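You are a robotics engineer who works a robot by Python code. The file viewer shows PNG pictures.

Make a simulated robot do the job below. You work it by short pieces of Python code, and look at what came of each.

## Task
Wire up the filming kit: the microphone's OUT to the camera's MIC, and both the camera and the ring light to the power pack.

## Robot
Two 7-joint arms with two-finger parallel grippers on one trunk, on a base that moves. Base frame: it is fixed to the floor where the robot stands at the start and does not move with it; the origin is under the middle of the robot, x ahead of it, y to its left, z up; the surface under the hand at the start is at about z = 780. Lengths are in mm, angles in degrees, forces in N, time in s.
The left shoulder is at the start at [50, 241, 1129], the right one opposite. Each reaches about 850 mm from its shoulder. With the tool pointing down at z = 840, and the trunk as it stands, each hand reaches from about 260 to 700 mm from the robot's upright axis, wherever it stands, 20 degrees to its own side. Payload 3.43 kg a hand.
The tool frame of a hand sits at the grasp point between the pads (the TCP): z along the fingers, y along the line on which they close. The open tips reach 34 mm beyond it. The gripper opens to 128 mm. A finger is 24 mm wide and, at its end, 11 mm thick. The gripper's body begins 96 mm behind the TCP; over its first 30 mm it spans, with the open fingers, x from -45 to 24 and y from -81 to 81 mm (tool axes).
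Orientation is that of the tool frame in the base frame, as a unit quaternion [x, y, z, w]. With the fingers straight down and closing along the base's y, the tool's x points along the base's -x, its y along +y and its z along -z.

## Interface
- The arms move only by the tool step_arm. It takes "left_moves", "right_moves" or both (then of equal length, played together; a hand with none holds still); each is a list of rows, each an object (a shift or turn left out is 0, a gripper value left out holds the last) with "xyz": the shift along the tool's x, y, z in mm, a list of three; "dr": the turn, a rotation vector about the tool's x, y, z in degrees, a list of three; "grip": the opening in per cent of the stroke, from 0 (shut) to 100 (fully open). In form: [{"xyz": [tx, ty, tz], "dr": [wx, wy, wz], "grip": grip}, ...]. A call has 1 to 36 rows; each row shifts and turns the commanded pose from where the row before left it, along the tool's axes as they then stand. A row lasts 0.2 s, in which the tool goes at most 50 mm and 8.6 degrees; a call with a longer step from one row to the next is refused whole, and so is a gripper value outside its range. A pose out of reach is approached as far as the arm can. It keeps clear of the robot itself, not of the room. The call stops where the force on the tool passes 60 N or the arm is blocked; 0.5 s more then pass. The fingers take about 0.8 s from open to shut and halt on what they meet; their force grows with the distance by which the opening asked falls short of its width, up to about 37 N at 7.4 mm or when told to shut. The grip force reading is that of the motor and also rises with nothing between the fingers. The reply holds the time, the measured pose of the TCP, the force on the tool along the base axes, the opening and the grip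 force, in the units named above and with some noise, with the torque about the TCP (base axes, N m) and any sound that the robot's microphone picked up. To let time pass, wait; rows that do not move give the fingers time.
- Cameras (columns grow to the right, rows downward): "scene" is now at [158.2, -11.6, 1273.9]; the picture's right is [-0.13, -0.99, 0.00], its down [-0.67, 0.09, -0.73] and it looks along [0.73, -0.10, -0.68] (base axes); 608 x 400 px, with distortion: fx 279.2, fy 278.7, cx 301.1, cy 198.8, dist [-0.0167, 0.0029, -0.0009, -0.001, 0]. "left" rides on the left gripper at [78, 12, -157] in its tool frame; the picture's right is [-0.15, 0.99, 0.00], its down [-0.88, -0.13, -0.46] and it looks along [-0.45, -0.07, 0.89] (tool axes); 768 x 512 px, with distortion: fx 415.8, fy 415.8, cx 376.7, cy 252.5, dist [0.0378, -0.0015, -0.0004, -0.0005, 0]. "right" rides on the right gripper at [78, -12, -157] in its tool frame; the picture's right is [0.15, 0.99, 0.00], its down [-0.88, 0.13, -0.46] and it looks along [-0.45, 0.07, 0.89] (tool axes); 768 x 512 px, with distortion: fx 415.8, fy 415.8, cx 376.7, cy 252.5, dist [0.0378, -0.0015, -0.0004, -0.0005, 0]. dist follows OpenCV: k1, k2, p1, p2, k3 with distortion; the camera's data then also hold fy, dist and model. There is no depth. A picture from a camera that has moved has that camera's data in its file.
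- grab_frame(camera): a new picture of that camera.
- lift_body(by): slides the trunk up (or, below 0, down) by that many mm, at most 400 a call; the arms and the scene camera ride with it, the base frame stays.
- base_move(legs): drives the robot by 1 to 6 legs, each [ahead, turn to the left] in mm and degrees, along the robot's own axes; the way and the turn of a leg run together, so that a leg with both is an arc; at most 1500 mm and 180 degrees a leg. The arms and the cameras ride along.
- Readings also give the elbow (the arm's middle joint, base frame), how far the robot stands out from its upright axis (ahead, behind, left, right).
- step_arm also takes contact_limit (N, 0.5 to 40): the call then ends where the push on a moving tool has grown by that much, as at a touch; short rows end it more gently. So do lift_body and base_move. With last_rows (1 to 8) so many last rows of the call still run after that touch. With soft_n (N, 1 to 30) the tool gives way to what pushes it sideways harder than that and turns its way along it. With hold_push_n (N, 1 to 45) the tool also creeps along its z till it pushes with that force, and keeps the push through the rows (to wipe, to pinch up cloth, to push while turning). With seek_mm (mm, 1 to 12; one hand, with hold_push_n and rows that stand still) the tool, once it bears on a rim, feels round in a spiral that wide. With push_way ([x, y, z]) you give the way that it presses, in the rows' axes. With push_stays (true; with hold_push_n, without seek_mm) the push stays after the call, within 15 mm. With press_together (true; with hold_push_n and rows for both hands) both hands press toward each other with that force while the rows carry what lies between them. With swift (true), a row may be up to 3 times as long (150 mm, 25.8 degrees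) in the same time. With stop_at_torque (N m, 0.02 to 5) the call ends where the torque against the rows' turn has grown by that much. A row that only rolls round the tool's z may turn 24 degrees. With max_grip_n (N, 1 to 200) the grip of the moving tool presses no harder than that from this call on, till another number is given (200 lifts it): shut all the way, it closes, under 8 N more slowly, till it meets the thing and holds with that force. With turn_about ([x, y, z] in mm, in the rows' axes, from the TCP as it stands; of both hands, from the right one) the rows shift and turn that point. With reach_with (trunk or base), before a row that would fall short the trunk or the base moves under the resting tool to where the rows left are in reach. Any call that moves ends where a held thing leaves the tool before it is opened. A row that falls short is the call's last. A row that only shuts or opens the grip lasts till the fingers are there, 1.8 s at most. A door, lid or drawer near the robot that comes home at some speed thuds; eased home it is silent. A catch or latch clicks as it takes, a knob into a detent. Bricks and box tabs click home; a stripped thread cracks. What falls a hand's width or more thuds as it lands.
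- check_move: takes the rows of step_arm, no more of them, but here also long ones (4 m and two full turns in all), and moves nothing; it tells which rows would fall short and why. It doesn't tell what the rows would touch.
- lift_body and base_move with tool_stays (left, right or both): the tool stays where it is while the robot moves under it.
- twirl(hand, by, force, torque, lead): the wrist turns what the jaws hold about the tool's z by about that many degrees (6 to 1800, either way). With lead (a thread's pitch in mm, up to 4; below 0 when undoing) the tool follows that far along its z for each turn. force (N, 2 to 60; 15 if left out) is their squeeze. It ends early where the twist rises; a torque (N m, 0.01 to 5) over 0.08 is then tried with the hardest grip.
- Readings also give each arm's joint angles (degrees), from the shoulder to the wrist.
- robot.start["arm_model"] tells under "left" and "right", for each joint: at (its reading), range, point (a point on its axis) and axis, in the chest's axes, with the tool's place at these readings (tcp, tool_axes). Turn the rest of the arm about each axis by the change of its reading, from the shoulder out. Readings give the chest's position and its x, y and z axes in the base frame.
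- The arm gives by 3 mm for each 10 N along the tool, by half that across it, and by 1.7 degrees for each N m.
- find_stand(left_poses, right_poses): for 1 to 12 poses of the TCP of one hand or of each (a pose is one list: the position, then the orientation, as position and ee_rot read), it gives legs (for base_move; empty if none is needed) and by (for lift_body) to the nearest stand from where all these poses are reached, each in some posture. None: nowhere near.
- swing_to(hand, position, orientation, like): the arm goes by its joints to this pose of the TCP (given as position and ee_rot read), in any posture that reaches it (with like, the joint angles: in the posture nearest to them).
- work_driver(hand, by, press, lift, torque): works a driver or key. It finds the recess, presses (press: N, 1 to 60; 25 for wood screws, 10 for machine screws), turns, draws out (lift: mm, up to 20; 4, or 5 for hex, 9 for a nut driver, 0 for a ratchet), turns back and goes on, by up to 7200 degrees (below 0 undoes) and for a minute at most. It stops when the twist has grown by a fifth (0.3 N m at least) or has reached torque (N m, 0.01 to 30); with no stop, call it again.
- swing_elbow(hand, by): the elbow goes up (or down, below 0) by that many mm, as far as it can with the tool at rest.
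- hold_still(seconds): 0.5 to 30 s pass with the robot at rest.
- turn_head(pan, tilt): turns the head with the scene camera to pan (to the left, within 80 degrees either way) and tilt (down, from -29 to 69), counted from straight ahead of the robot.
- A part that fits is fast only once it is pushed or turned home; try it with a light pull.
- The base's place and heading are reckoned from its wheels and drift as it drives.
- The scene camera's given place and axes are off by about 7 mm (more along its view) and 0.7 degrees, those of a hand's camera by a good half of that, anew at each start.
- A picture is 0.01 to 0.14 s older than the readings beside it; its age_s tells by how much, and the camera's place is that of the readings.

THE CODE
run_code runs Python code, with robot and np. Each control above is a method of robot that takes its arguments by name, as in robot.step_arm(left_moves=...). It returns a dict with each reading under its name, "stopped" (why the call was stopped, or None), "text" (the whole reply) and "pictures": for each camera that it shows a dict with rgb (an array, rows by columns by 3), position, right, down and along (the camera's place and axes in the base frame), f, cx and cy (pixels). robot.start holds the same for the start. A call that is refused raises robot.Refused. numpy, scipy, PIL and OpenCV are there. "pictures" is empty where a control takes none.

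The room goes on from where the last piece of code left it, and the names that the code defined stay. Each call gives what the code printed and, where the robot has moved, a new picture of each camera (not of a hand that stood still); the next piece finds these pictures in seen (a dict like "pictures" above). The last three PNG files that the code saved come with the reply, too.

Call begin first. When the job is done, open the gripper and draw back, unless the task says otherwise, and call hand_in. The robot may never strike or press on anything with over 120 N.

Request:
begin()

```text
The code runs in /workdir/runs/start0.
time_s: 0.0
left_position: [434.9, 76.4, 1064.5]
left_ee_rot: [-0.001, 1.0, -0.001, 0.0]
left_contact_force: [0.3, -0.1, 0.2]
left_torque: [0.02, -0.03, -0.04]
left_grip_width: 127.9
left_grip_force: 0.1
left_joint angles: [113.2, 23.8, -89.0, 92.3, -68.2, 99.2, -109.4]
left_elbow: [318.6, 347.7, 1245.3]
right_position: [398.6, -349.1, 1069.8]
right_ee_rot: [0.0, 1.0, 0.0, 0.0]
right_contact_force: [-0.2, -0.3, 0.0]
right_torque: [0.0, 0.0, 0.01]
right_grip_width: 128.1
right_grip_force: 0.0
right_joint angles: [-15.8, 131.0, 24.2, 104.4, -51.1, 83.8, -153.2]
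right_elbow: [126.1, -472.9, 1325.3]
trunk travel left (down, up): [-300.0, 101.0]
robot x, y, heading: [-0.8, 4.6, -0.1]
stands out: [479.0, 280.0, 406.0, 544.0]
chest position: [1.5, -0.5, 1129.0]
chest axes: [[1.0, 0.0, 0.0], [0.0, 1.0, 0.0], [0.0, 0.0, 1.0]]
head pan, tilt: [-7.5, 42.9]
at 0 s; pictures: scene, right, left
```

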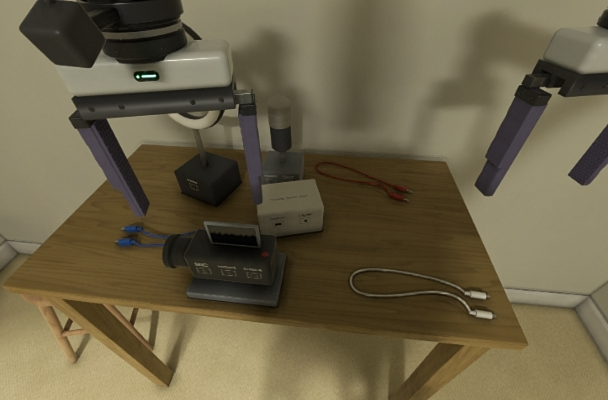

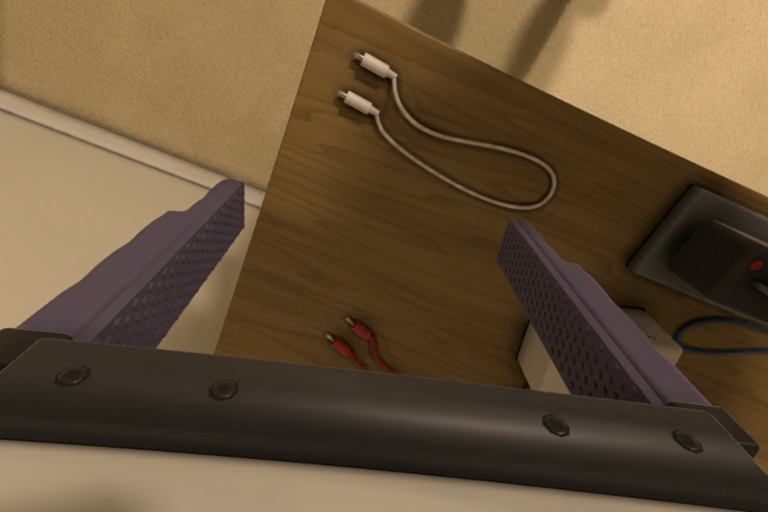

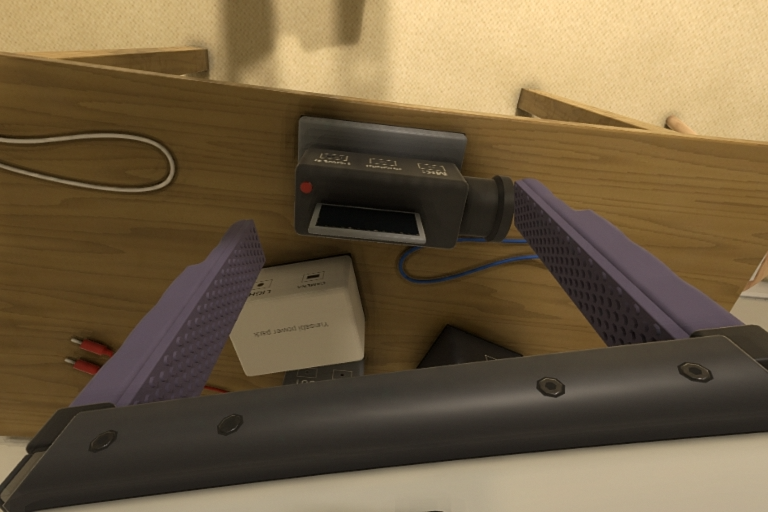

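```python
import numpy as np, cv2, os
from PIL import Image
from scipy.spatial.transform import Rotation as R
print(robot.start.keys())
for k,v in robot.start['pictures'].items():
    print(k,{a:(b if a!='rgb' else b.shape) for a,b in v.items()})
print(robot.start['arm_model'])
def save(name,img,box=None,s=1):
    if isinstance(img,dict): img=img['rgb']
    img=np.asarray(img)
    if box is not None:
        x0,y0,x1,y1=box; img=img[y0:y1,x0:x1]
    if s!=1: img=cv2.resize(img,None,fx=s,fy=s,interpolation=cv2.INTER_CUBIC)
    Image.fromarray(img.astype(np.uint8)).save(name+'.png')
P=robot.start['pictures']
save('a',P['scene'],(100,80,400,320),4)
save('b',P['left'],(200,90,560,400),3)
```

```text
dict_keys(['stopped', 'text', 'time_s', 'left_position', 'left_ee_rot', 'left_contact_force', 'left_torque', 'left_grip_width', 'left_grip_force', 'left_joint angles', 'left_elbow', 'right_position', 'right_ee_rot', 'right_contact_force', 'right_torque', 'right_grip_width', 'right_grip_force', 'right_joint angles', 'right_elbow', 'trunk travel left (down, up)', 'robot x, y, heading', 'stands out', 'chest position', 'chest axes', 'head pan, tilt', 'pictures', 'arm_model'])
scene {'position': array([ 158.2,  -11.6, 1273.9]), 'right': array([-0.1302, -0.9915,  0.    ]), 'down': array([-0.6749,  0.0886, -0.7326]), 'along': array([ 0.7263, -0.0954, -0.6807]), 'f': 279.2, 'cx': 301.1, 'cy': 198.8, 'fy': 278.7, 'dist': array([-0.0167,  0.0029, -0.0009, -0.001 ,  0.    ]), 'model': 'radial', 'age_s': 0.027, 'rgb': (400, 608, 3)}
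right {'position': array([ 321.5, -358.6, 1227.3]), 'right': array([-0.1466,  0.9892,  0.    ]), 'down': array([0.8804, 0.1304, 0.4561]), 'along': array([ 0.4511,  0.0669, -0.8899]), 'f': 415.8, 'cx': 376.7, 'cy': 252.5, 'fy': 415.8, 'dist': array([ 0.0378, -0.0015, -0.0004, -0.0005,  0.    ]), 'model': 'radial', 'age_s': 0.028, 'rgb': (512, 768, 3)}
left {'position': array([ 356.9,   87. , 1221.1]), 'right': array([ 0.1454,  0.9894, -0.002 ]), 'down': array([ 0.8799, -0.1284,  0.4574]), 'along': array([ 0.4522, -0.0683, -0.8893]), 'f': 415.8, 'cx': 376.7, 'cy': 252.5, 'fy': 415.8, 'dist': array([ 0.0378, -0.0015, -0.0004, -0.0005,  0.    ]), 'model': 'radial', 'age_s': 0.037, 'rgb': (512, 768, 3)}
{'left': {'at': [113.23, 23.78, -89.02, 92.27, -68.15, 99.18, -109.43], 'range': [[-66.0, 170.0], [-23.0, 147.0], [-147.0, 147.0], [2.0, 144.0], [-164.0, 164.0], [-115.0, 115.0], [-172.0, 172.0]], 'point': [[50.0, 176.8, 0.0], [50.0, 241.2, 0.0], [128.2, 278.7, 33.6], [317.9, 347.9, 115.4], [366.7, 265.9, 138.1], [434.1, 76.1, 170.8], [434.1, 76.1, 115.8]], 'axis': [[0.0, -1.0, 0.0], [-0.3945, 0.0, 0.9189], [-0.8409, -0.4033, -0.361], [0.4008, -0.0156, -0.916], [-0.3302, 0.9302, -0.1603], [0.9424, 0.3345, 0.0003], [-0.0006, 0.0006, 1.0]], 'slides': [False, False, False, False, False, False, False], 'tcp': [434.2, 76.0, -65.2], 'tool_axes': [[-1.0, -0.002, -0.0006], [-0.002, 1.0, -0.0006], [0.0006, -0.0006, -1.0]]}, 'right': {'at': [-15.75, 131.0, 24.22, 104.37, -51.1, 83.81, -153.21], 'range': [[-66.0, 170.0], [-23.0, 147.0], [-147.0, 147.0], [2.0, 144.0], [-164.0, 164.0], [-115.0, 115.0], [-172.0, 172.0]], 'point': [[50.0, -176.7, 0.0], [50.0, -241.1, 0.0], [66.6, -311.3, 58.7], [124.4, -469.7, 196.7], [217.9, -440.0, 198.9], [398.9, -348.6, 176.9], [398.9, -348.6, 121.9]], 'axis':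 [[0.0, -1.0, 0.0], [-0.9624, 0.0, 0.2715], [0.1781, -0.7547, 0.6314], [-0.2079, 0.5983, 0.7738], [0.8875, 0.4479, -0.1079], [-0.4506, 0.8927, 0.0001], [0.0, 0.0001, -1.0]], 'slides': [False, False, False, False, False, False, False], 'tcp': [398.9, -348.6, -59.1], 'tool_axes': [[-1.0, 0.0002, 0.0], [0.0002, 1.0, 0.0001], [0.0, 0.0001, -1.0]]}}
at 0 s; pictures: a.png, b.png
```

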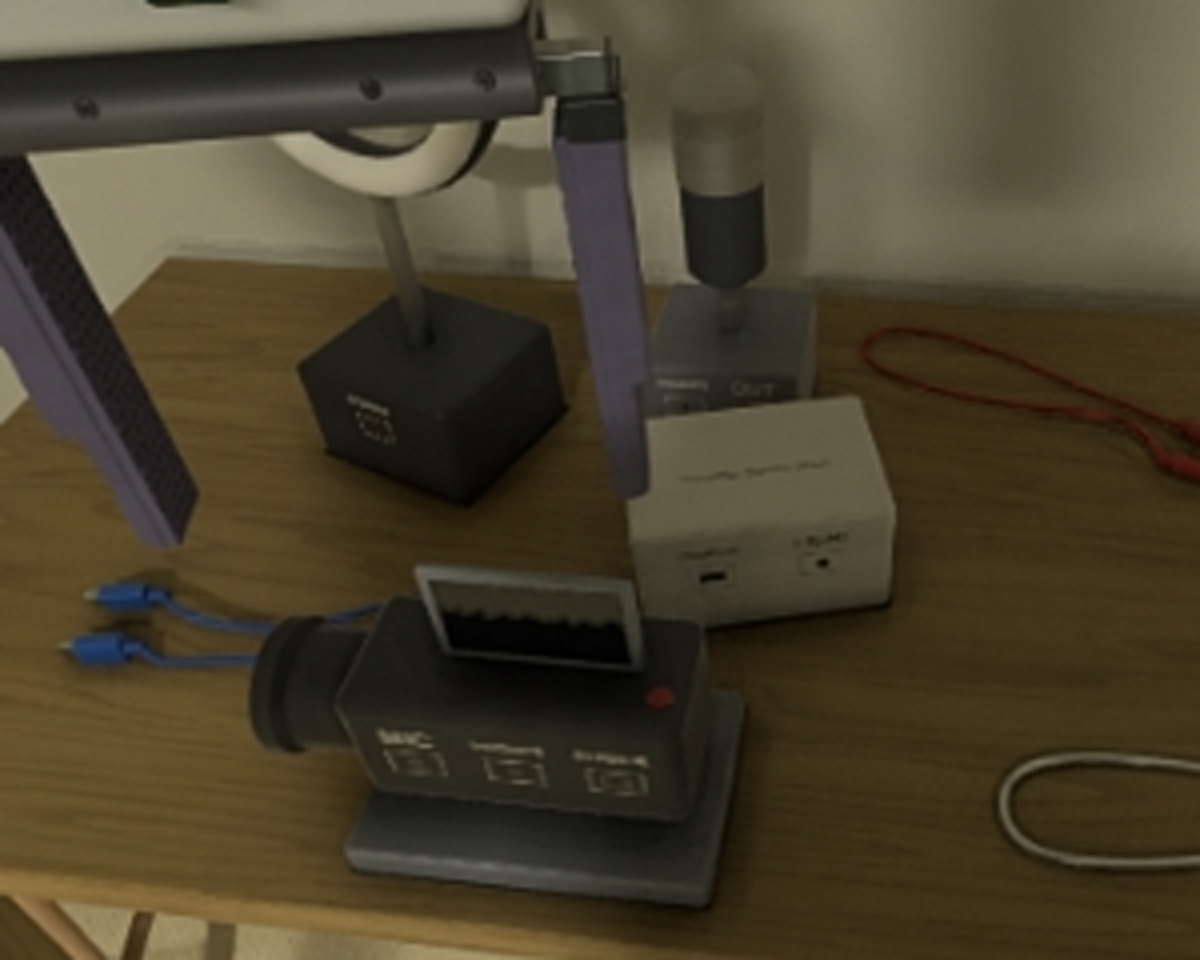

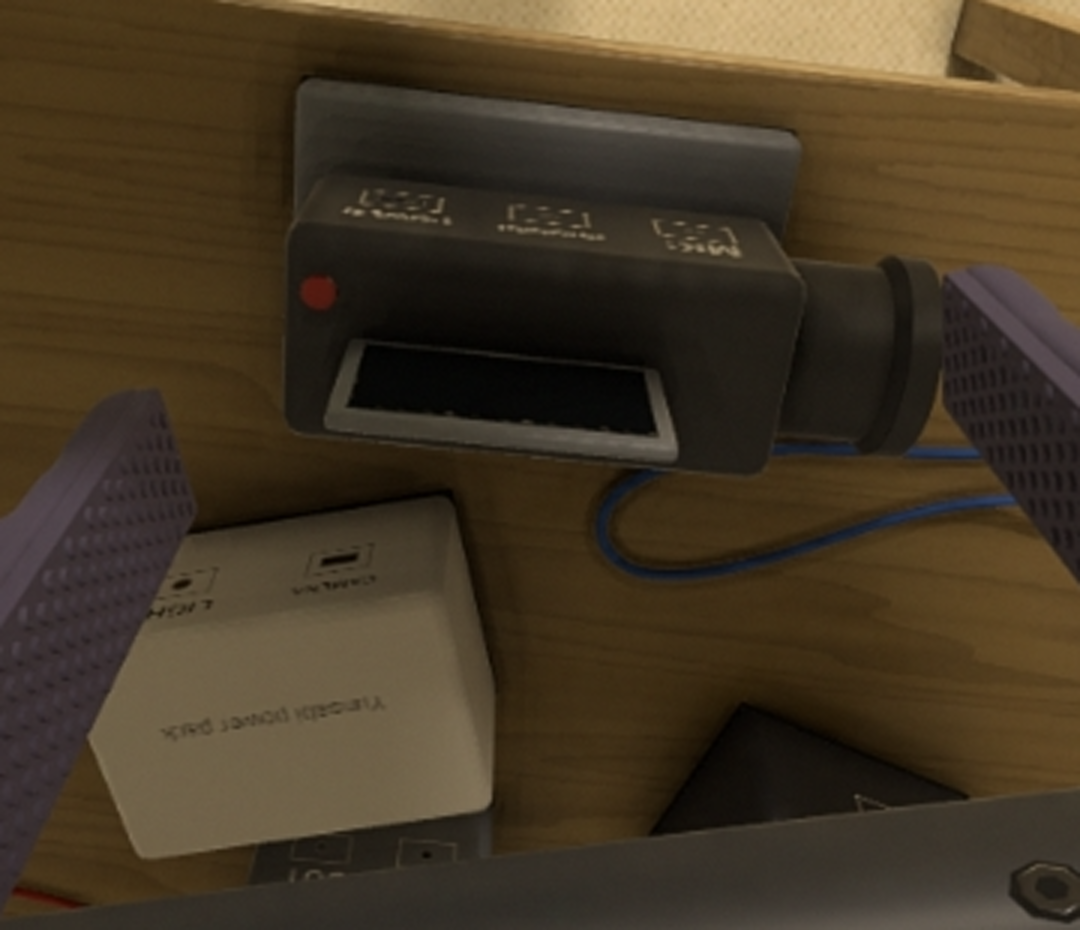

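```python
def ray(c,u,v):
    K=np.array([[c['f'],0,c['cx']],[0,c.get('fy',c['f']),c['cy']],[0,0,1]])
    p=cv2.undistortPoints(np.array([[[u,v]]],float),K,np.array(c['dist'],float))[0,0]
    d=p[0]*np.array(c['right'])+p[1]*np.array(c['down'])+np.array(c['along'])
    return np.array(c['position'],float),d/np.linalg.norm(d)
def onz(c,u,v,z):
    o,d=ray(c,u,v); return o+d*(z-o[2])/d[2]
def onplane(c,u,v,p0,n):
    o,d=ray(c,u,v); return o+d*np.dot(np.array(p0)-o,n)/np.dot(d,n)
def proj(c,p):
    p=np.atleast_2d(np.array(p,float))-np.array(c['position'])
    M=np.array([c['right'],c['down'],c['along']])
    K=np.array([[c['f'],0,c['cx']],[0,c.get('fy',c['f']),c['cy']],[0,0,1]])
    uv,_=cv2.projectPoints(p@M.T,np.zeros(3),np.zeros(3),K,np.array(c['dist'],float))
    return uv[:,0,:].squeeze()
def tri(*obs):
    A=np.zeros((3,3));b=np.zeros(3);rs=[]
    for c,u,v in obs:
        o,d=ray(c,u,v);M=np.eye(3)-np.outer(d,d);A+=M;b+=M@o;rs.append((o,M))
    p=np.linalg.solve(A,b)
    return p,[round(float(np.linalg.norm(M@(p-o))),1) for o,M in rs]
np.set_printoptions(precision=1,suppress=True)
S,L,Rr=P['scene'],P['left'],P['right']
print('table corners',[onz(S,*p,780) for p in [(4,287),(527,343),(444,161),(141,144)]])
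print('red dot',tri((S,264.7,254.3),(L,306,187.5)))
print('pack CAM',tri((S,278,224),(L,313,276)))
print('pack LIGHT',tri((S,305.5,220.7),(L,260.5,284.3)))
print('cam MIC',tri((S,203.5,270.7),(L,431.5,167.5)))
print('cam mid',tri((S,228.7,273),(L,383,162.5)))
print('cam pwr',tri((S,254,275),(L,334,157.5)))
print('white',tri((S,478,295),(Rr,358,103)),tri((S,484,314),(Rr,375,66)))
print('red',tri((S,400,189),(Rr,363,331)),tri((S,396,197),(Rr,342,347)))
print('red',tri((S,400,189),(Rr,342,347)),tri((S,396,197),(Rr,363,331)))
print('blue',onz(S,131,229,786),onz(S,125,242,786))
print('ring base',onz(S,216,205,780),onz(S,182,193,780),onz(S,241,182,780))
```

```text
table corners [array([507.9, 528.6, 780. ]), array([ 280.3, -412.1,  780. ]), array([ 796.7, -536.9,  780. ]), array([1018.7,  410. ,  780. ])]
red dot (array([461.7,  10.7, 866.1]), [4.2, 4.2])
pack CAM (array([582.5, -17.8, 809.4]), [4.1, 4.1])
pack LIGHT (array([584.4, -80. , 809.5]), [4.0, 4.0])
cam MIC (array([473.6, 127.7, 818.6]), [5.4, 5.4])
cam mid (array([461.5,  80.7, 820.1]), [4.8, 4.8])
cam pwr (array([449.5,  34.3, 822.6]), [4.3, 4.3])
white (array([ 374.7, -371. ,  790.3]), [6.4, 6.4]) (array([ 339.2, -359.2,  791.2]), [6.7, 6.7])
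red (array([ 645.5, -327. ,  815. ]), [4.2, 4.2]) (array([ 710.5, -352.5,  746.9]), [12.5, 12.5])
red (array([ 693. , -351.5,  781.1]), [3.7, 3.7]) (array([ 660.9, -327. ,  783.2]), [3.4, 3.4])
blue [627.8 322.5 786. ] [589.8 324.  786. ]
ring base [690.3 136.5 780. ] [748.8 230.6 780. ] [775.   75.8 780. ]
at 0 s; pictures: none, as the robot has not moved
```

```python
ST={'r':robot.start}
def upd(r):
    ST['r']={**ST['r'],**{k:v for k,v in r.items()}}
    return r
def pose(h):
    r=ST['r']; return np.array(r[h+'_position'],float),R.from_quat(r[h+'_ee_rot']).as_matrix()
def ori(yaw,tilt=0,roll=0):
    a,t=np.radians(yaw),np.radians(tilt)
    f=np.array([np.cos(a),np.sin(a),0]);l=np.array([-np.sin(a),np.cos(a),0]);Z=np.array([0,0,1.])
    z=np.sin(t)*f-np.cos(t)*Z; x=-(np.cos(t)*f+np.sin(t)*Z)
    M=np.column_stack([x,l,z])
    if roll: M=R.from_rotvec(f*np.radians(roll)).as_matrix()@M
    return M
def rows_to(p0,M0,p1,M1,step=35,ang=6.5,n=None,grip=None):
    rv=R.from_matrix(M0.T@M1).as_rotvec()
    if n is None: n=max(1,int(np.ceil(max(np.linalg.norm(p1-p0)/step,np.degrees(np.linalg.norm(rv))/ang))))
    out=[];M=M0
    for i in range(n):
        row={'xyz':[float(v) for v in M.T@((p1-p0)/n)],'dr':[float(v) for v in np.degrees(rv/n)]}
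        if grip is not None: row['grip']=grip
        out.append(row);M=M@R.from_rotvec(rv/n).as_matrix()
    return out
def path_rows(h,wps,**k):
    p,M=pose(h);out=[]
    for p1,M1 in wps:
        p1=p if p1 is None else np.array(p1,float); M1=M if M1 is None else M1
        out+=rows_to(p,M,p1,M1,**k);p,M=p1,M1
    return out
def brief(h,r=None):
    r=r or ST['r']
    p,M=pose(h);f=-M[:,0];l=M[:,1]
    yaw=np.degrees(np.arctan2(-l[0],l[1]));fw=np.array([np.cos(np.radians(yaw)),np.sin(np.radians(yaw)),0])
    tilt=np.degrees(np.arctan2(M[:,2]@fw,-M[2,2]))
    print(h,'p',p,'yaw %.1f tilt %.1f roll %.1f'%(yaw,tilt,np.degrees(np.arcsin(l[2]))),'F',r[h+'_contact_force'],'w',r[h+'_grip_width'],'gf',r[h+'_grip_force'],'q',np.round(r[h+'_joint angles']),'stop',r.get('stopped'))
def extra(r):
    ks=[k for k in r if k not in robot.start]
    if ks: print({k:r[k] for k in ks})
def run(h,rows,quiet=False,**k):
    r=None
    for i in range(0,len(rows),36):
        r=upd(robot.step_arm(**{h+'_moves':rows[i:i+36]},**k)); extra(r)
        if r['stopped']: break
    if not quiet: brief(h)
    return r
def goto(h,p=None,M=None,step=35,ang=6.5,grip=None,quiet=False,**k):
    return run(h,path_rows(h,[(p,M)],step=step,ang=ang,grip=grip),quiet=quiet,**k)
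def check(h,wps):
    rows=path_rows(h,wps,step=150,ang=25)
    r=robot.check_move(**{h+'_moves':rows}); print(r['text'][:900]); return r
def grab(c):
    r=robot.grab_frame(camera=c); return r['pictures'][c]
check('left',[([520,330,1000],ori(0,0))])
```

```text
every row is in reach
at 0 s; pictures: scene
```

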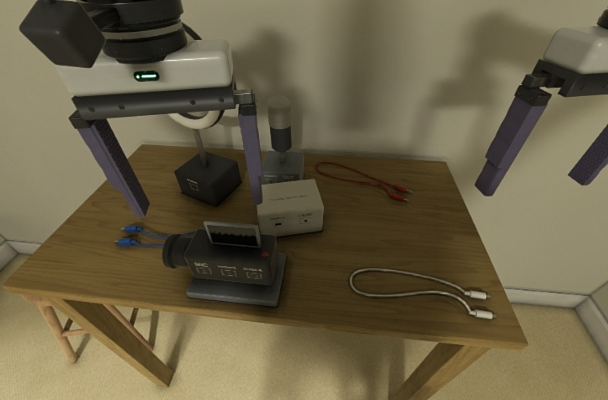

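```python
goto('left',[470,330,1064],ori(0,0))
goto('left',[560,340,930],ori(0,0))
check('right',[([610,-345,930],ori(0,0))])
r=goto('right',[610,-345,930],ori(0,0))
print(r['text'])
```

```text
{"left joints allow a turn about the tool's z of": [30.0, -320.0]}
left p [ 467.5  329.9 1066. ] yaw 0.1 tilt -0.0 roll -0.1 F [0.1, 0.4, 0.5] w 127.9 gf 0.1 q [ 113.   55.  -91.   89.  -76.  108. -144.] stop None
{"left joints allow a turn about the tool's z of": [10.0, -330.0]}
left p [559.8 339.7 926.6] yaw 0.1 tilt -0.1 roll -0.1 F [-0.6, -0.5, 1.3] w 127.9 gf 0.0 q [  97.   45.  -95.   70.  -85.   92. -155.] stop None
right hand would fall short: row 2 (row 2: joint 1, 2 at its end (1 is at the shoulder); short by 18.0 mm and 0.0 degrees; another posture of the arm reaches the last pose; with reach_with the robot looks for a place from which the rows are in reach)
{'right hand out of reach, approached as far as the arm can': 'row 8 (row 8: joint 1, 2 at its end (1 is at the shoulder); short by 20.0 mm and 0.0 degrees)', "right joints allow a turn about the tool's z of": [330.0, 0.0]}
right p [ 593.3 -343.7  938.7] yaw -0.0 tilt -0.1 roll 0.0 F [0.7, 0.5, 1.0] w 128.1 gf 0.1 q [ -66.  147.   48.   57.  -57.   79. -166.] stop None
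time_s: 5.7
left_position: [560.6, 338.9, 927.7]
left_ee_rot: [-0.002, 1.0, 0.0, 0.001]
left_contact_force: [0.9, 0.4, -0.8]
left_torque: [0.01, -0.02, 0.0]
left_grip_width: 127.9
left_grip_force: 0.0
left_joint angles: [96.8, 45.4, -95.0, 70.5, -85.4, 91.4, -155.0]
left_elbow: [282.4, 448.5, 1153.9]
right_position: [593.3, -343.7, 938.7]
right_ee_rot: [0.0, 1.0, 0.0, -0.001]
right_contact_force: [0.7, 0.5, 1.0]
right_torque: [0.01, -0.02, -0.01]
right_grip_width: 128.1
right_grip_force: 0.1
right_joint angles: [-66.5, 147.1, 47.9, 57.2, -57.4, 78.6, -166.5]
right_elbow: [301.5, -400.5, 1223.0]
right hand out of reach, approached as far as the arm can: row 8 (row 8: joint 1, 2 at its end (1 is at the shoulder); short by 20.0 mm and 0.0 degrees)
right joints allow a turn about the tool's z of: [330.0, 0.0]
trunk travel left (down, up): [-300.0, 101.0]
robot x, y, heading: [-0.8, 4.6, -0.1]
stands out: [638.0, 280.0, 509.0, 468.0]
chest position: [-0.0, 0.3, 1129.9]
chest axes: [[1.0, 0.0, 0.0001], [0.0, 1.0, -0.0001], [-0.0001, 0.0001, 1.0]]
head pan, tilt: [-7.5, 42.9]
at 6 s; pictures: scene, right, left
```

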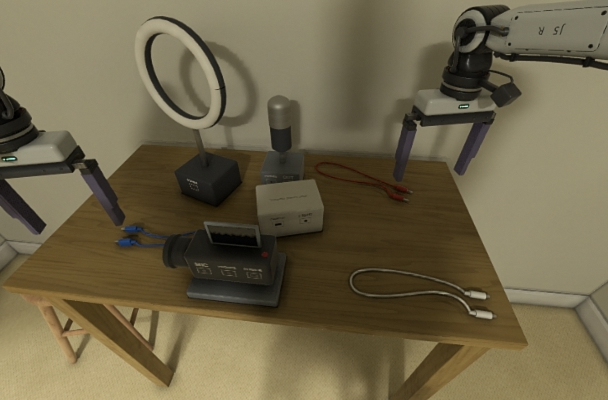

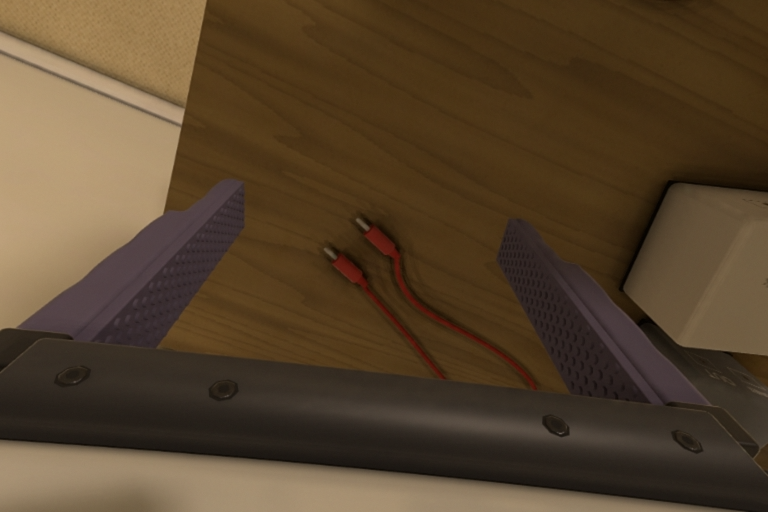

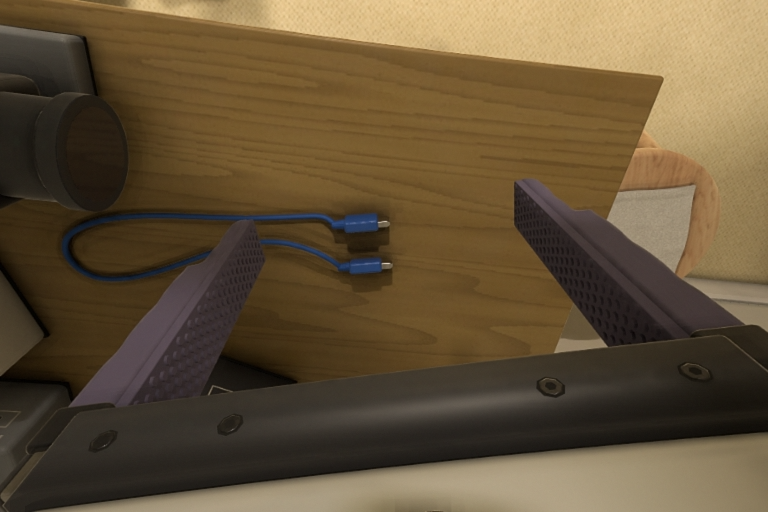

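```python
A1=dict(seen)
save('a',seen['left'],(310,190,420,300),8)
save('b',seen['right'],(305,195,425,305),8)
save('c',seen['scene'],(120,0,360,250),4)
```

```text
at 6 s; pictures: a.png, b.png, c.png
```

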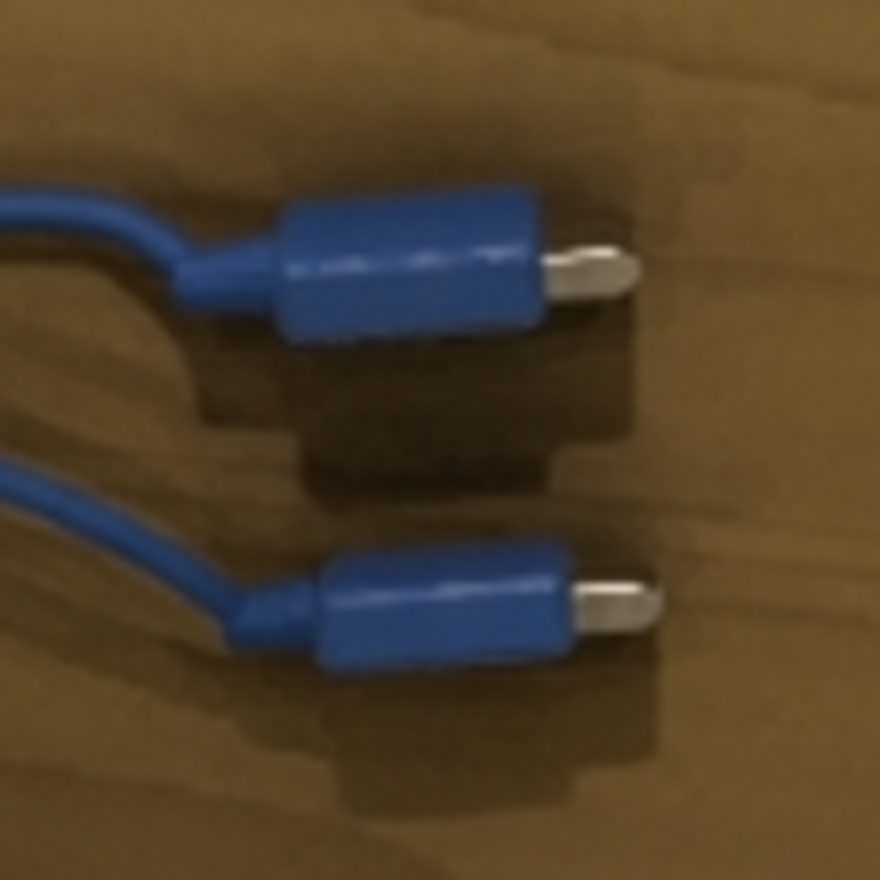

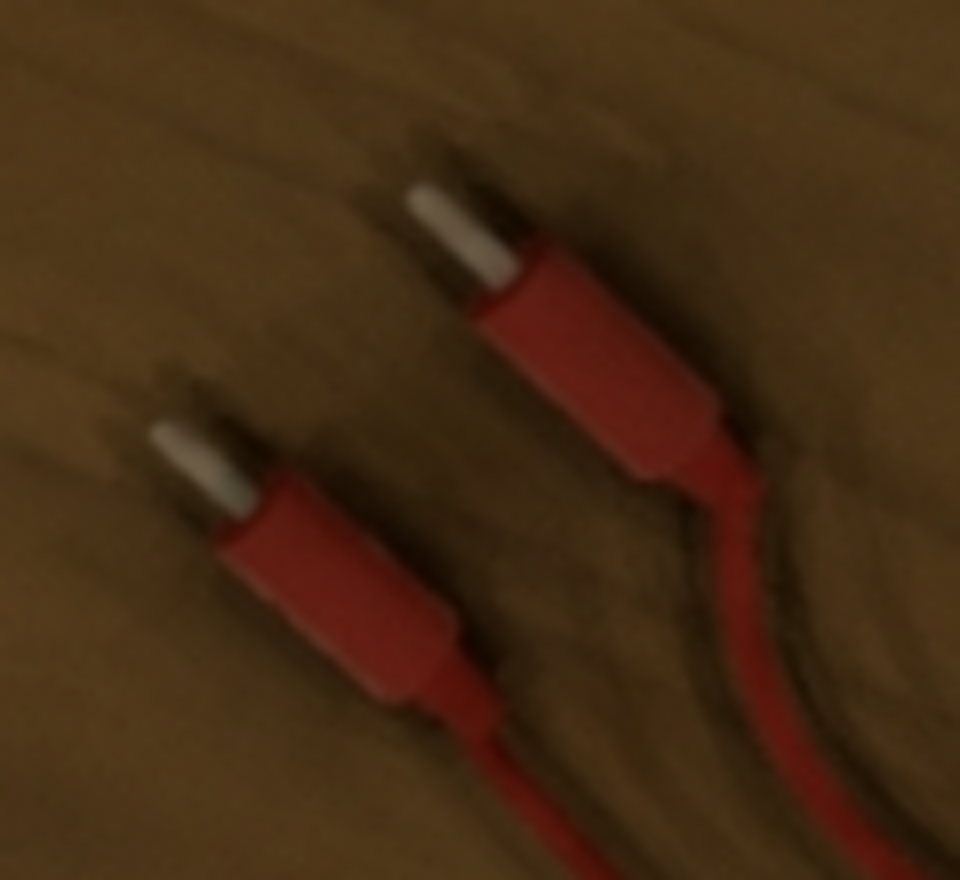

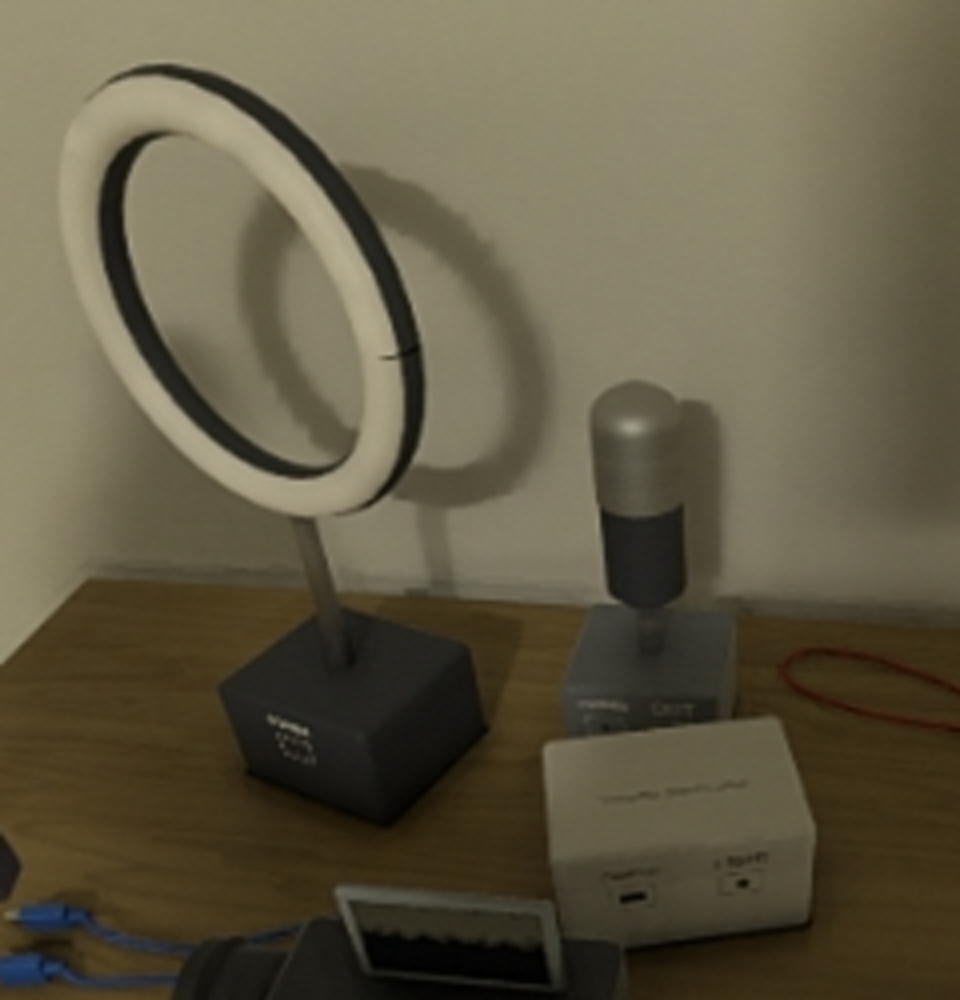

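```python
AM=robot.start['arm_model']
from scipy.optimize import least_squares
def chest():
    return np.array(ST['r']['chest position'],float),np.array(ST['r']['chest axes'],float).T
def fk(h,q,ch=None,pts=False):
    m=AM[h];T=np.eye(4);ps=[]
    for i in range(7):
        a=np.array(m['axis'][i]);a=a/np.linalg.norm(a);p=np.array(m['point'][i])
        ps.append(T[:3,:3]@p+T[:3,3])
        Rm=R.from_rotvec(a*np.radians(q[i]-m['at'][i])).as_matrix()
        Ti=np.eye(4);Ti[:3,:3]=Rm;Ti[:3,3]=p-Rm@p;T=T@Ti
    c,C=ch or chest()
    p=C@(T[:3,:3]@np.array(m['tcp'])+T[:3,3])+c; M=C@T[:3,:3]@np.array(m['tool_axes']).T
    if pts: return p,M,[C@x+c for x in ps]
    return p,M
def ik(h,p,M,q0,ch=None,w=0.02):
    rg=np.array(AM[h]['range']);lo,hi=rg[:,0]+3,rg[:,1]-3
    q0=np.clip(q0,lo+.1,hi-.1)
    def f(q):
        a,B=fk(h,q,ch)
        return np.r_[a-p,R.from_matrix(M.T@B).as_rotvec()*300,w*(q-q0)]
    s=least_squares(f,q0,bounds=(lo,hi),max_nfev=60)
    return s.x,np.linalg.norm(s.fun[:6])
for h in('left','right'):
    print(fk(h,ST['r'][h+'_joint angles'])[0],pose(h)[0])
c=A1['left']
def Z(u,v,x0,y0,s): return (x0+(u+.5)/s-.5,y0+(v+.5)/s-.5)
for nm,pp in dict(tip=(640,268),front=(542,276),rear=(280,273),w1=(400,193),w2=(408,338),p1=(580,250),p2=(583,302)).items():
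    print('blue',nm,onz(c,*Z(*pp,310,190,8),787))
c=A1['right']
for nm,pp in dict(tip=(413,188),front=(512,280),rear=(690,450),w1=(630,320),w2=(560,400),p1=(475,222),p2=(450,252)).items():
    print('red',nm,onz(c,*Z(*pp,305,195,8),786))
q,e=ik('right',np.array([593,-343,938.]),ori(0,0),np.array([97,45,95,70,85,92,20.]));print(q,e)
q,e=ik('right',np.array([400,-343,1000.]),ori(0,0),np.array([97,45,95,70,85,92,20.]));print(q,e)
q,e=ik('right',np.array([400,-343,1000.]),ori(0,0),np.array([97,45,-95,70,-85,92,20.]));print(q,e)
```

```text
[560.8 339.5 928.8] [560.6 338.9 927.7]
[ 592.6 -344.   939.2] [ 593.3 -343.7  938.7]
blue tip [610.8 340.6 787. ]
blue front [610.3 331.  787. ]
blue rear [606.3 305.8 787. ]
blue w1 [599.8 318.7 787. ]
blue w2 [615. 317. 787.]
blue p1 [608.1 335.  787. ]
blue p2 [613.6 334.6 787. ]
red tip [ 642.7 -353.4  786. ]
red front [ 651.2 -342.2  786. ]
red rear [ 667.6 -321.1  786. ]
red w1 [ 653.8 -329.6  786. ]
red w2 [ 663.8 -335.4  786. ]
red p1 [ 645.4 -346.8  786. ]
red p2 [ 649.  -348.8  786. ]
[ 98.5 -17.3  98.   57.4  80.3  89.8 140.5] 0.020280976378343592
[148.3 -20.  141.9 110.7  39.8  59.9 129.9] 0.03809241743845434
[ 101.9   69.6  -84.2  110.7  -79.8  104.4 -137.4] 0.018016418129885893
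at 6 s; pictures: none, as the robot has not moved
```

```python
def quat(M): return [float(v) for v in R.from_matrix(M).as_quat()]
def swing(h,p,M,like=None):
    k={} if like is None else {'like':[float(v) for v in like]}
    r=upd(robot.swing_to(hand=h,position=[float(v) for v in p],orientation=quat(M),**k));extra(r);brief(h);return r
goto('right',[400,-380,1060],ori(-15,0))
q,e=ik('right',np.array([400,-380,1060.]),ori(-40,0),np.array([100,60,-90,100,-80,100,-110.]));print(q,e)
try:
    swing('right',[400,-380,1060],ori(-40,0),q)
except robot.Refused as ex: print(ex)
```

```text
{"right joints allow a turn about the tool's z of": [330.0, -40.0]}
right p [ 400.9 -381.1 1060.1] yaw -15.2 tilt 0.8 roll 0.1 F [-0.6, -0.8, -0.1] w 128.1 gf 0.0 q [ -25.  117.   40.  103.  -64.   94. -136.] stop None
[ 113.3   70.2  -87.3  103.   -76.   112.  -104.3] 0.0029226322698267214
right p [ 399.7 -380.2 1060.6] yaw -39.8 tilt -0.0 roll 0.1 F [0.4, 0.3, 0.4] w 128.1 gf 0.1 q [ 119.   70.  -94.  103.  -75.  110. -105.] stop None
at 13 s; pictures: scene, right
```

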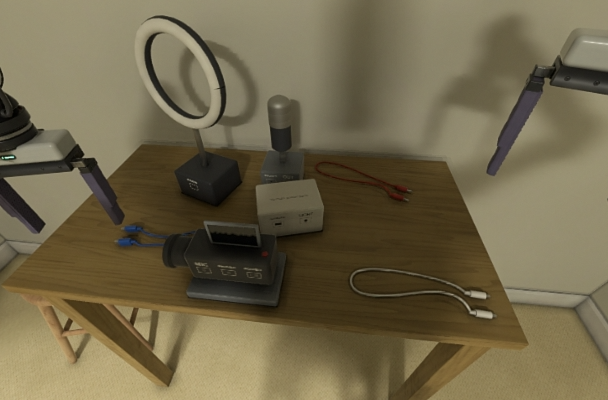

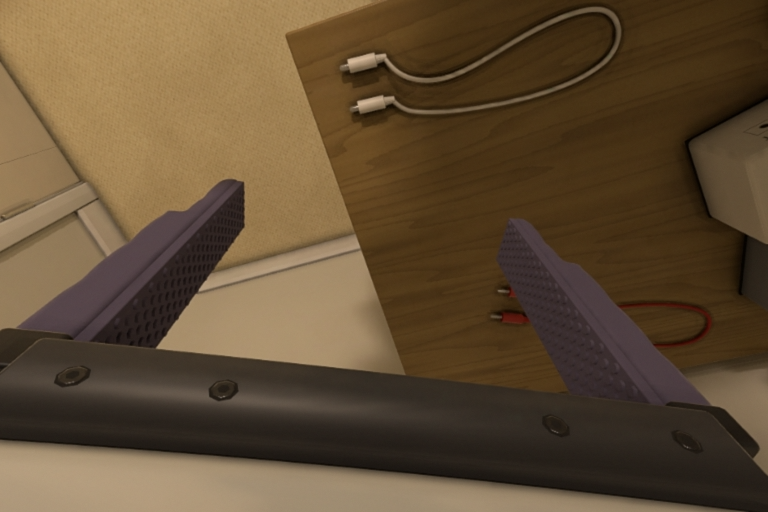

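```python
A2=dict(seen)
check('right',[([450,-150,1000],ori(15,10)),([530,-100,900],ori(15,20))])
run('right',path_rows('right',[([450,-150,1000],ori(15,10)),([530,-100,900],ori(15,20))]))
```

```text
every row is in reach
{"right joints allow a turn about the tool's z of": [320.0, -50.0]}
right p [ 532.4 -100.1  898.4] yaw 15.0 tilt 19.6 roll -0.0 F [-0.9, -0.3, -0.1] w 128.1 gf 0.0 q [  97.   32. -100.  100. -102.   72. -124.] stop None
at 16 s; pictures: scene, right
```

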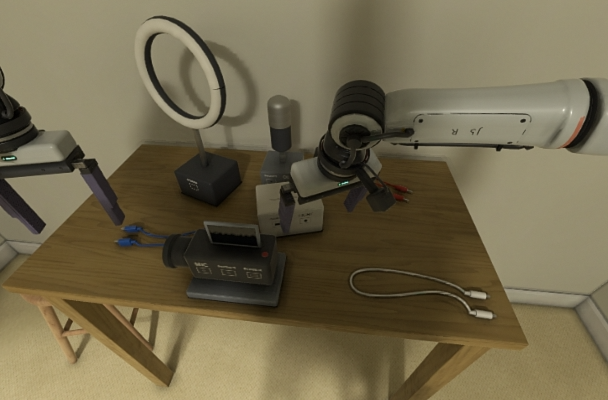

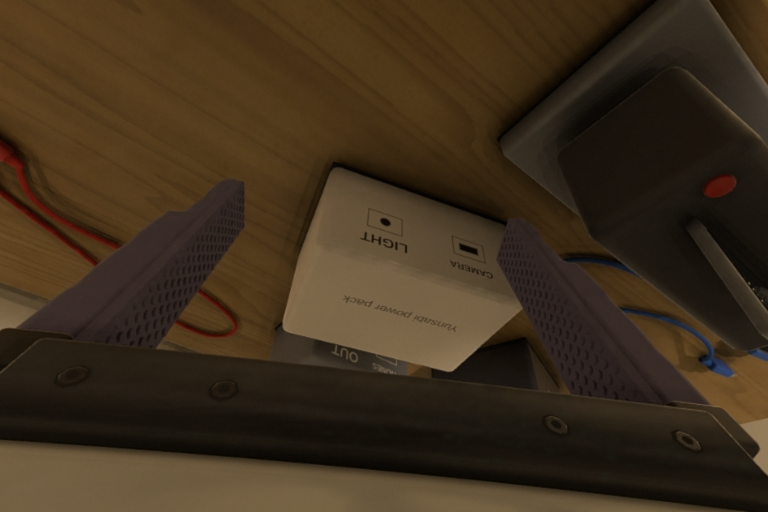

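```python
V={}
V['pack1']=seen['right']
goto('right',[570,-80,950],ori(5,10))
V['pack2']=grab('right')
goto('right',[680,-70,920],ori(5,20))
V['mic1']=grab('right')
save('a',V['pack2'])
```

```text
{"right joints allow a turn about the tool's z of": [300.0, -40.0]}
right p [569.  -80.1 950.1] yaw 4.8 tilt 10.0 roll 0.0 F [0.2, -0.4, 0.1] w 128.1 gf 0.1 q [ 100.   19.  -95.   76.  -88.   84. -128.] stop None
{"right joints allow a turn about the tool's z of": [310.0, -30.0]}
right p [680.  -70.8 921.4] yaw 4.9 tilt 19.9 roll 0.1 F [0.6, 0.3, -0.3] w 128.1 gf 0.0 q [  94.    7.  -96.   48.  -95.   72. -142.] stop None
at 18 s; pictures: scene, right, a.png
```

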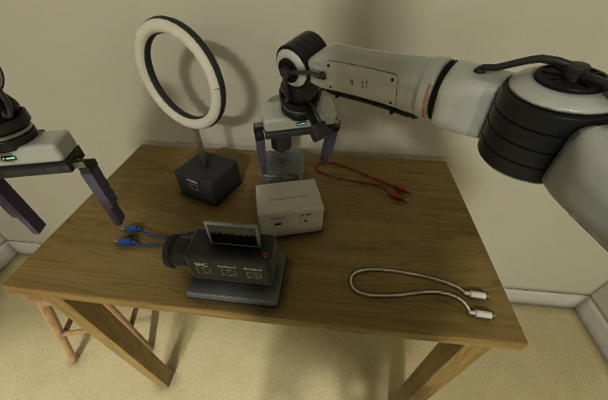

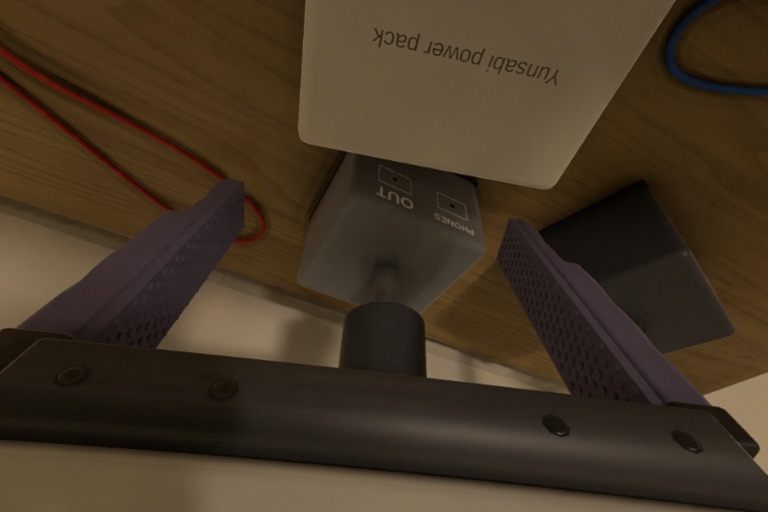

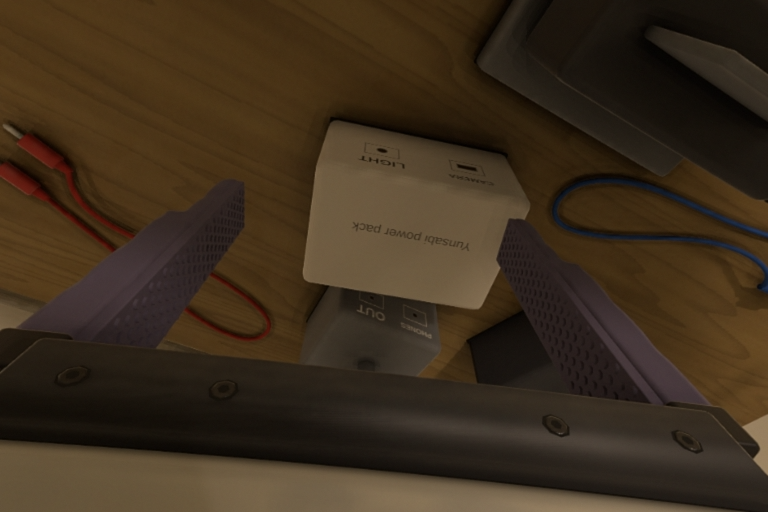

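```python
goto('right',[690,-110,920],ori(25,5))
V['mic2']=grab('right')
goto('right',[620,-120,1010],ori(5,5))
V['top1']=grab('right')
check('right',[([400,-60,1020],ori(-14,10)),([370,80,980],ori(-14,20)),([400,90,900],ori(-14,25))])
save('a',V['mic2']);save('b',V['top1'])
```

```text
{'right hand out of reach, approached as far as the arm can': 'row 3 (row 3: joint 7 at its end (1 is at the shoulder); short by 6.0 mm and 3.0 degrees)', "right joints allow a turn about the tool's z of": [340.0, 0.0]}
right p [683.9 -94.6 919.9] yaw 17.3 tilt 10.9 roll -0.8 F [0.1, 0.0, 0.0] w 128.1 gf 0.0 q [  93.   -2.  -93.   22.  -88.   81. -173.] stop None
{"right joints allow a turn about the tool's z of": [320.0, -20.0]}
right p [ 619.5 -121.1 1010.5] yaw 5.4 tilt 5.3 roll 0.1 F [-0.4, -0.3, 1.0] w 128.1 gf 0.2 q [ 103.   12.  -92.   49.  -84.   94. -148.] stop None
every row is in reach
at 21 s; pictures: scene, right, a.png, b.png
```

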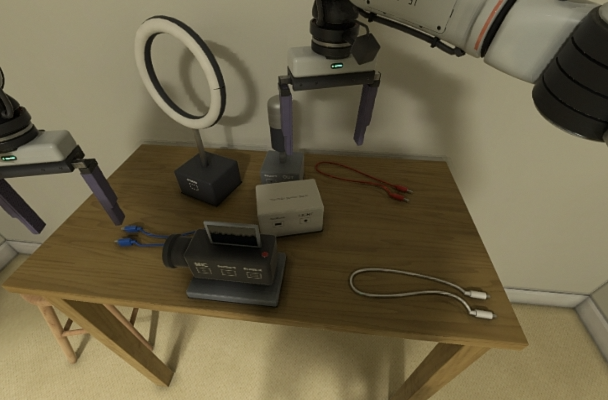

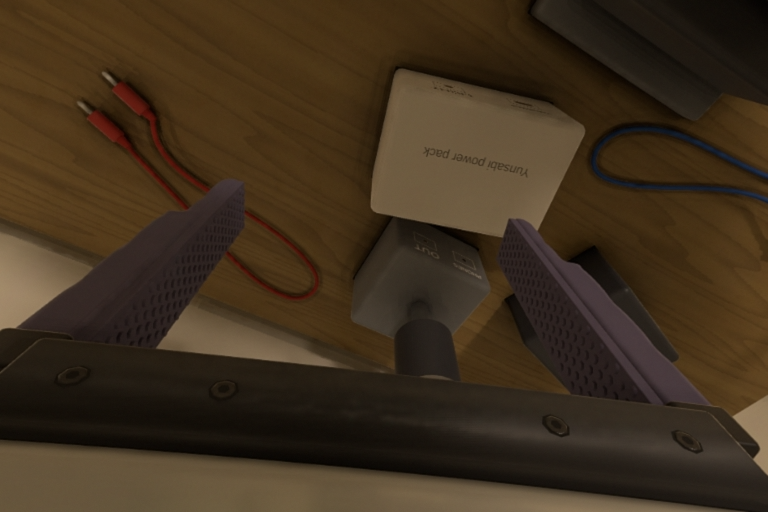

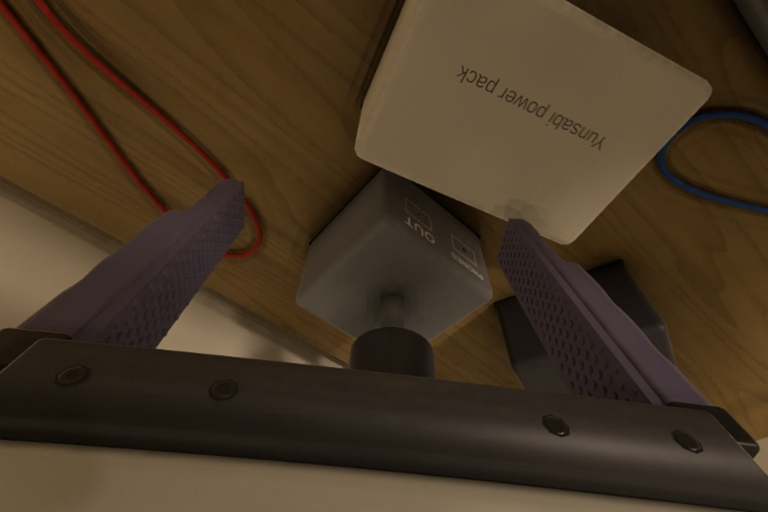

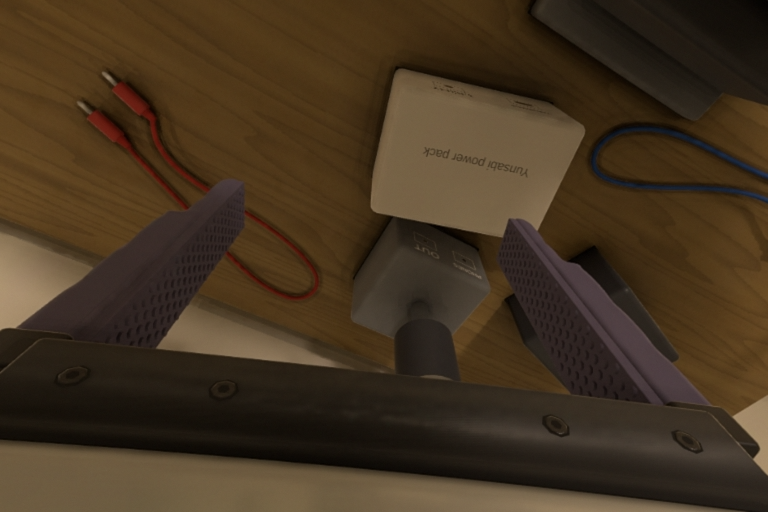

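```python
run('right',path_rows('right',[([400,-60,1020],ori(-14,10)),([380,40,990],ori(-14,15))]))
V['cam1']=grab('right')
run('right',path_rows('right',[([370,100,950],ori(-14,20)),([405,100,880],ori(-14,28))]))
V['cam2']=grab('right')
save('a',V['cam1'])
```

```text
{"right joints allow a turn about the tool's z of": [240.0, -100.0]}
right p [381.6  44.4 989.9] yaw -14.3 tilt 15.2 roll -0.1 F [-0.2, 0.6, -0.1] w 128.1 gf 0.1 q [108.   4. -90. 102. -87.  94. -68.] stop None
{"right joints allow a turn about the tool's z of": [250.0, -110.0]}
right p [405.   97.7 878.5] yaw -14.2 tilt 27.7 roll 0.2 F [1.1, 0.3, 0.0] w 128.1 gf 0.1 q [ 101.  -12. -106.   94. -105.   85.  -57.] stop None
at 25 s; pictures: scene, right, a.png
```

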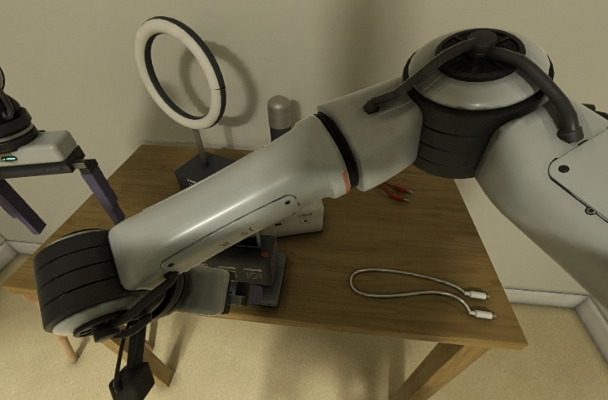

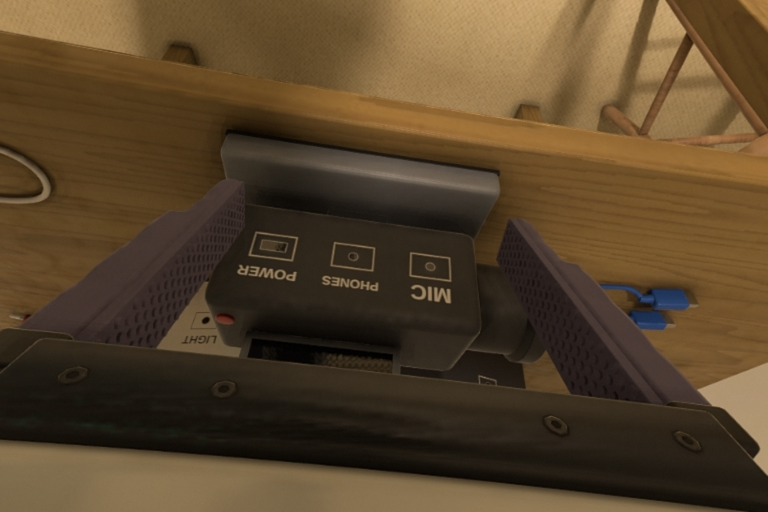

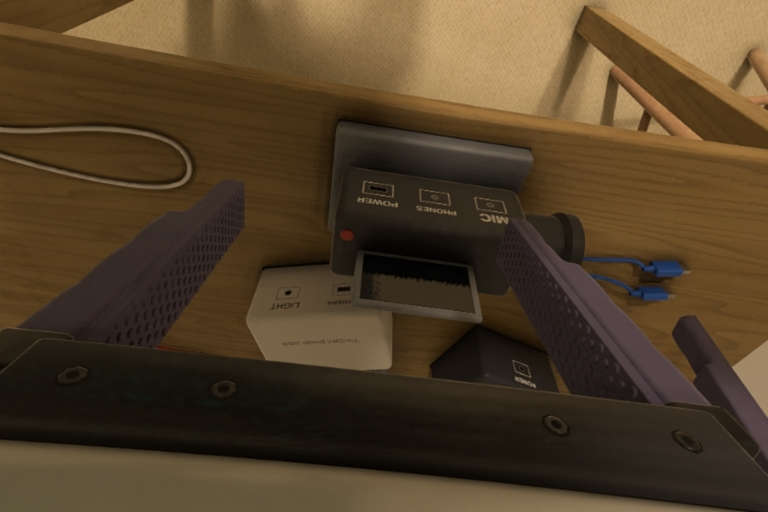

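```python
run('right',path_rows('right',[([380,80,950],ori(-14,20)),([390,20,930],ori(15,20))]))
V['cam3']=grab('right')
run('right',path_rows('right',[([380,60,990],ori(-14,10)),([440,80,1010],ori(-50,10))]))
V['cam4']=grab('right')
run('right',path_rows('right',[([400,-200,1000],ori(-70,10)),([370,-340,880],ori(-105,15))]))
V['wh1']=grab('right')
save('a',V['cam3']);save('b',V['cam4'])
```

```text
{"right joints allow a turn about the tool's z of": [270.0, -80.0]}
right p [388.4  18.9 932. ] yaw 15.1 tilt 20.3 roll -0.3 F [1.0, -1.0, 0.7] w 128.1 gf 0.0 q [ 104.   14.  -98.  117. -100.   80.  -90.] stop None
{"right joints allow a turn about the tool's z of": [230.0, -120.0]}
right p [ 439.4   78.1 1008. ] yaw -50.4 tilt 9.5 roll -0.2 F [-0.1, -0.4, 0.9] w 128.1 gf 0.1 q [109.  -8. -92.  71. -78.  98. -52.] stop None
{"right joints allow a turn about the tool's z of": [190.0, -150.0]}
right p [ 376.5 -340.5  881.1] yaw -104.6 tilt 14.8 roll 0.2 F [-0.4, 0.5, 0.1] w 128.1 gf 0.1 q [ 102.   64. -109.  119.  -94.   95.  -20.] stop None
at 33 s; pictures: scene, right, a.png, b.png
```

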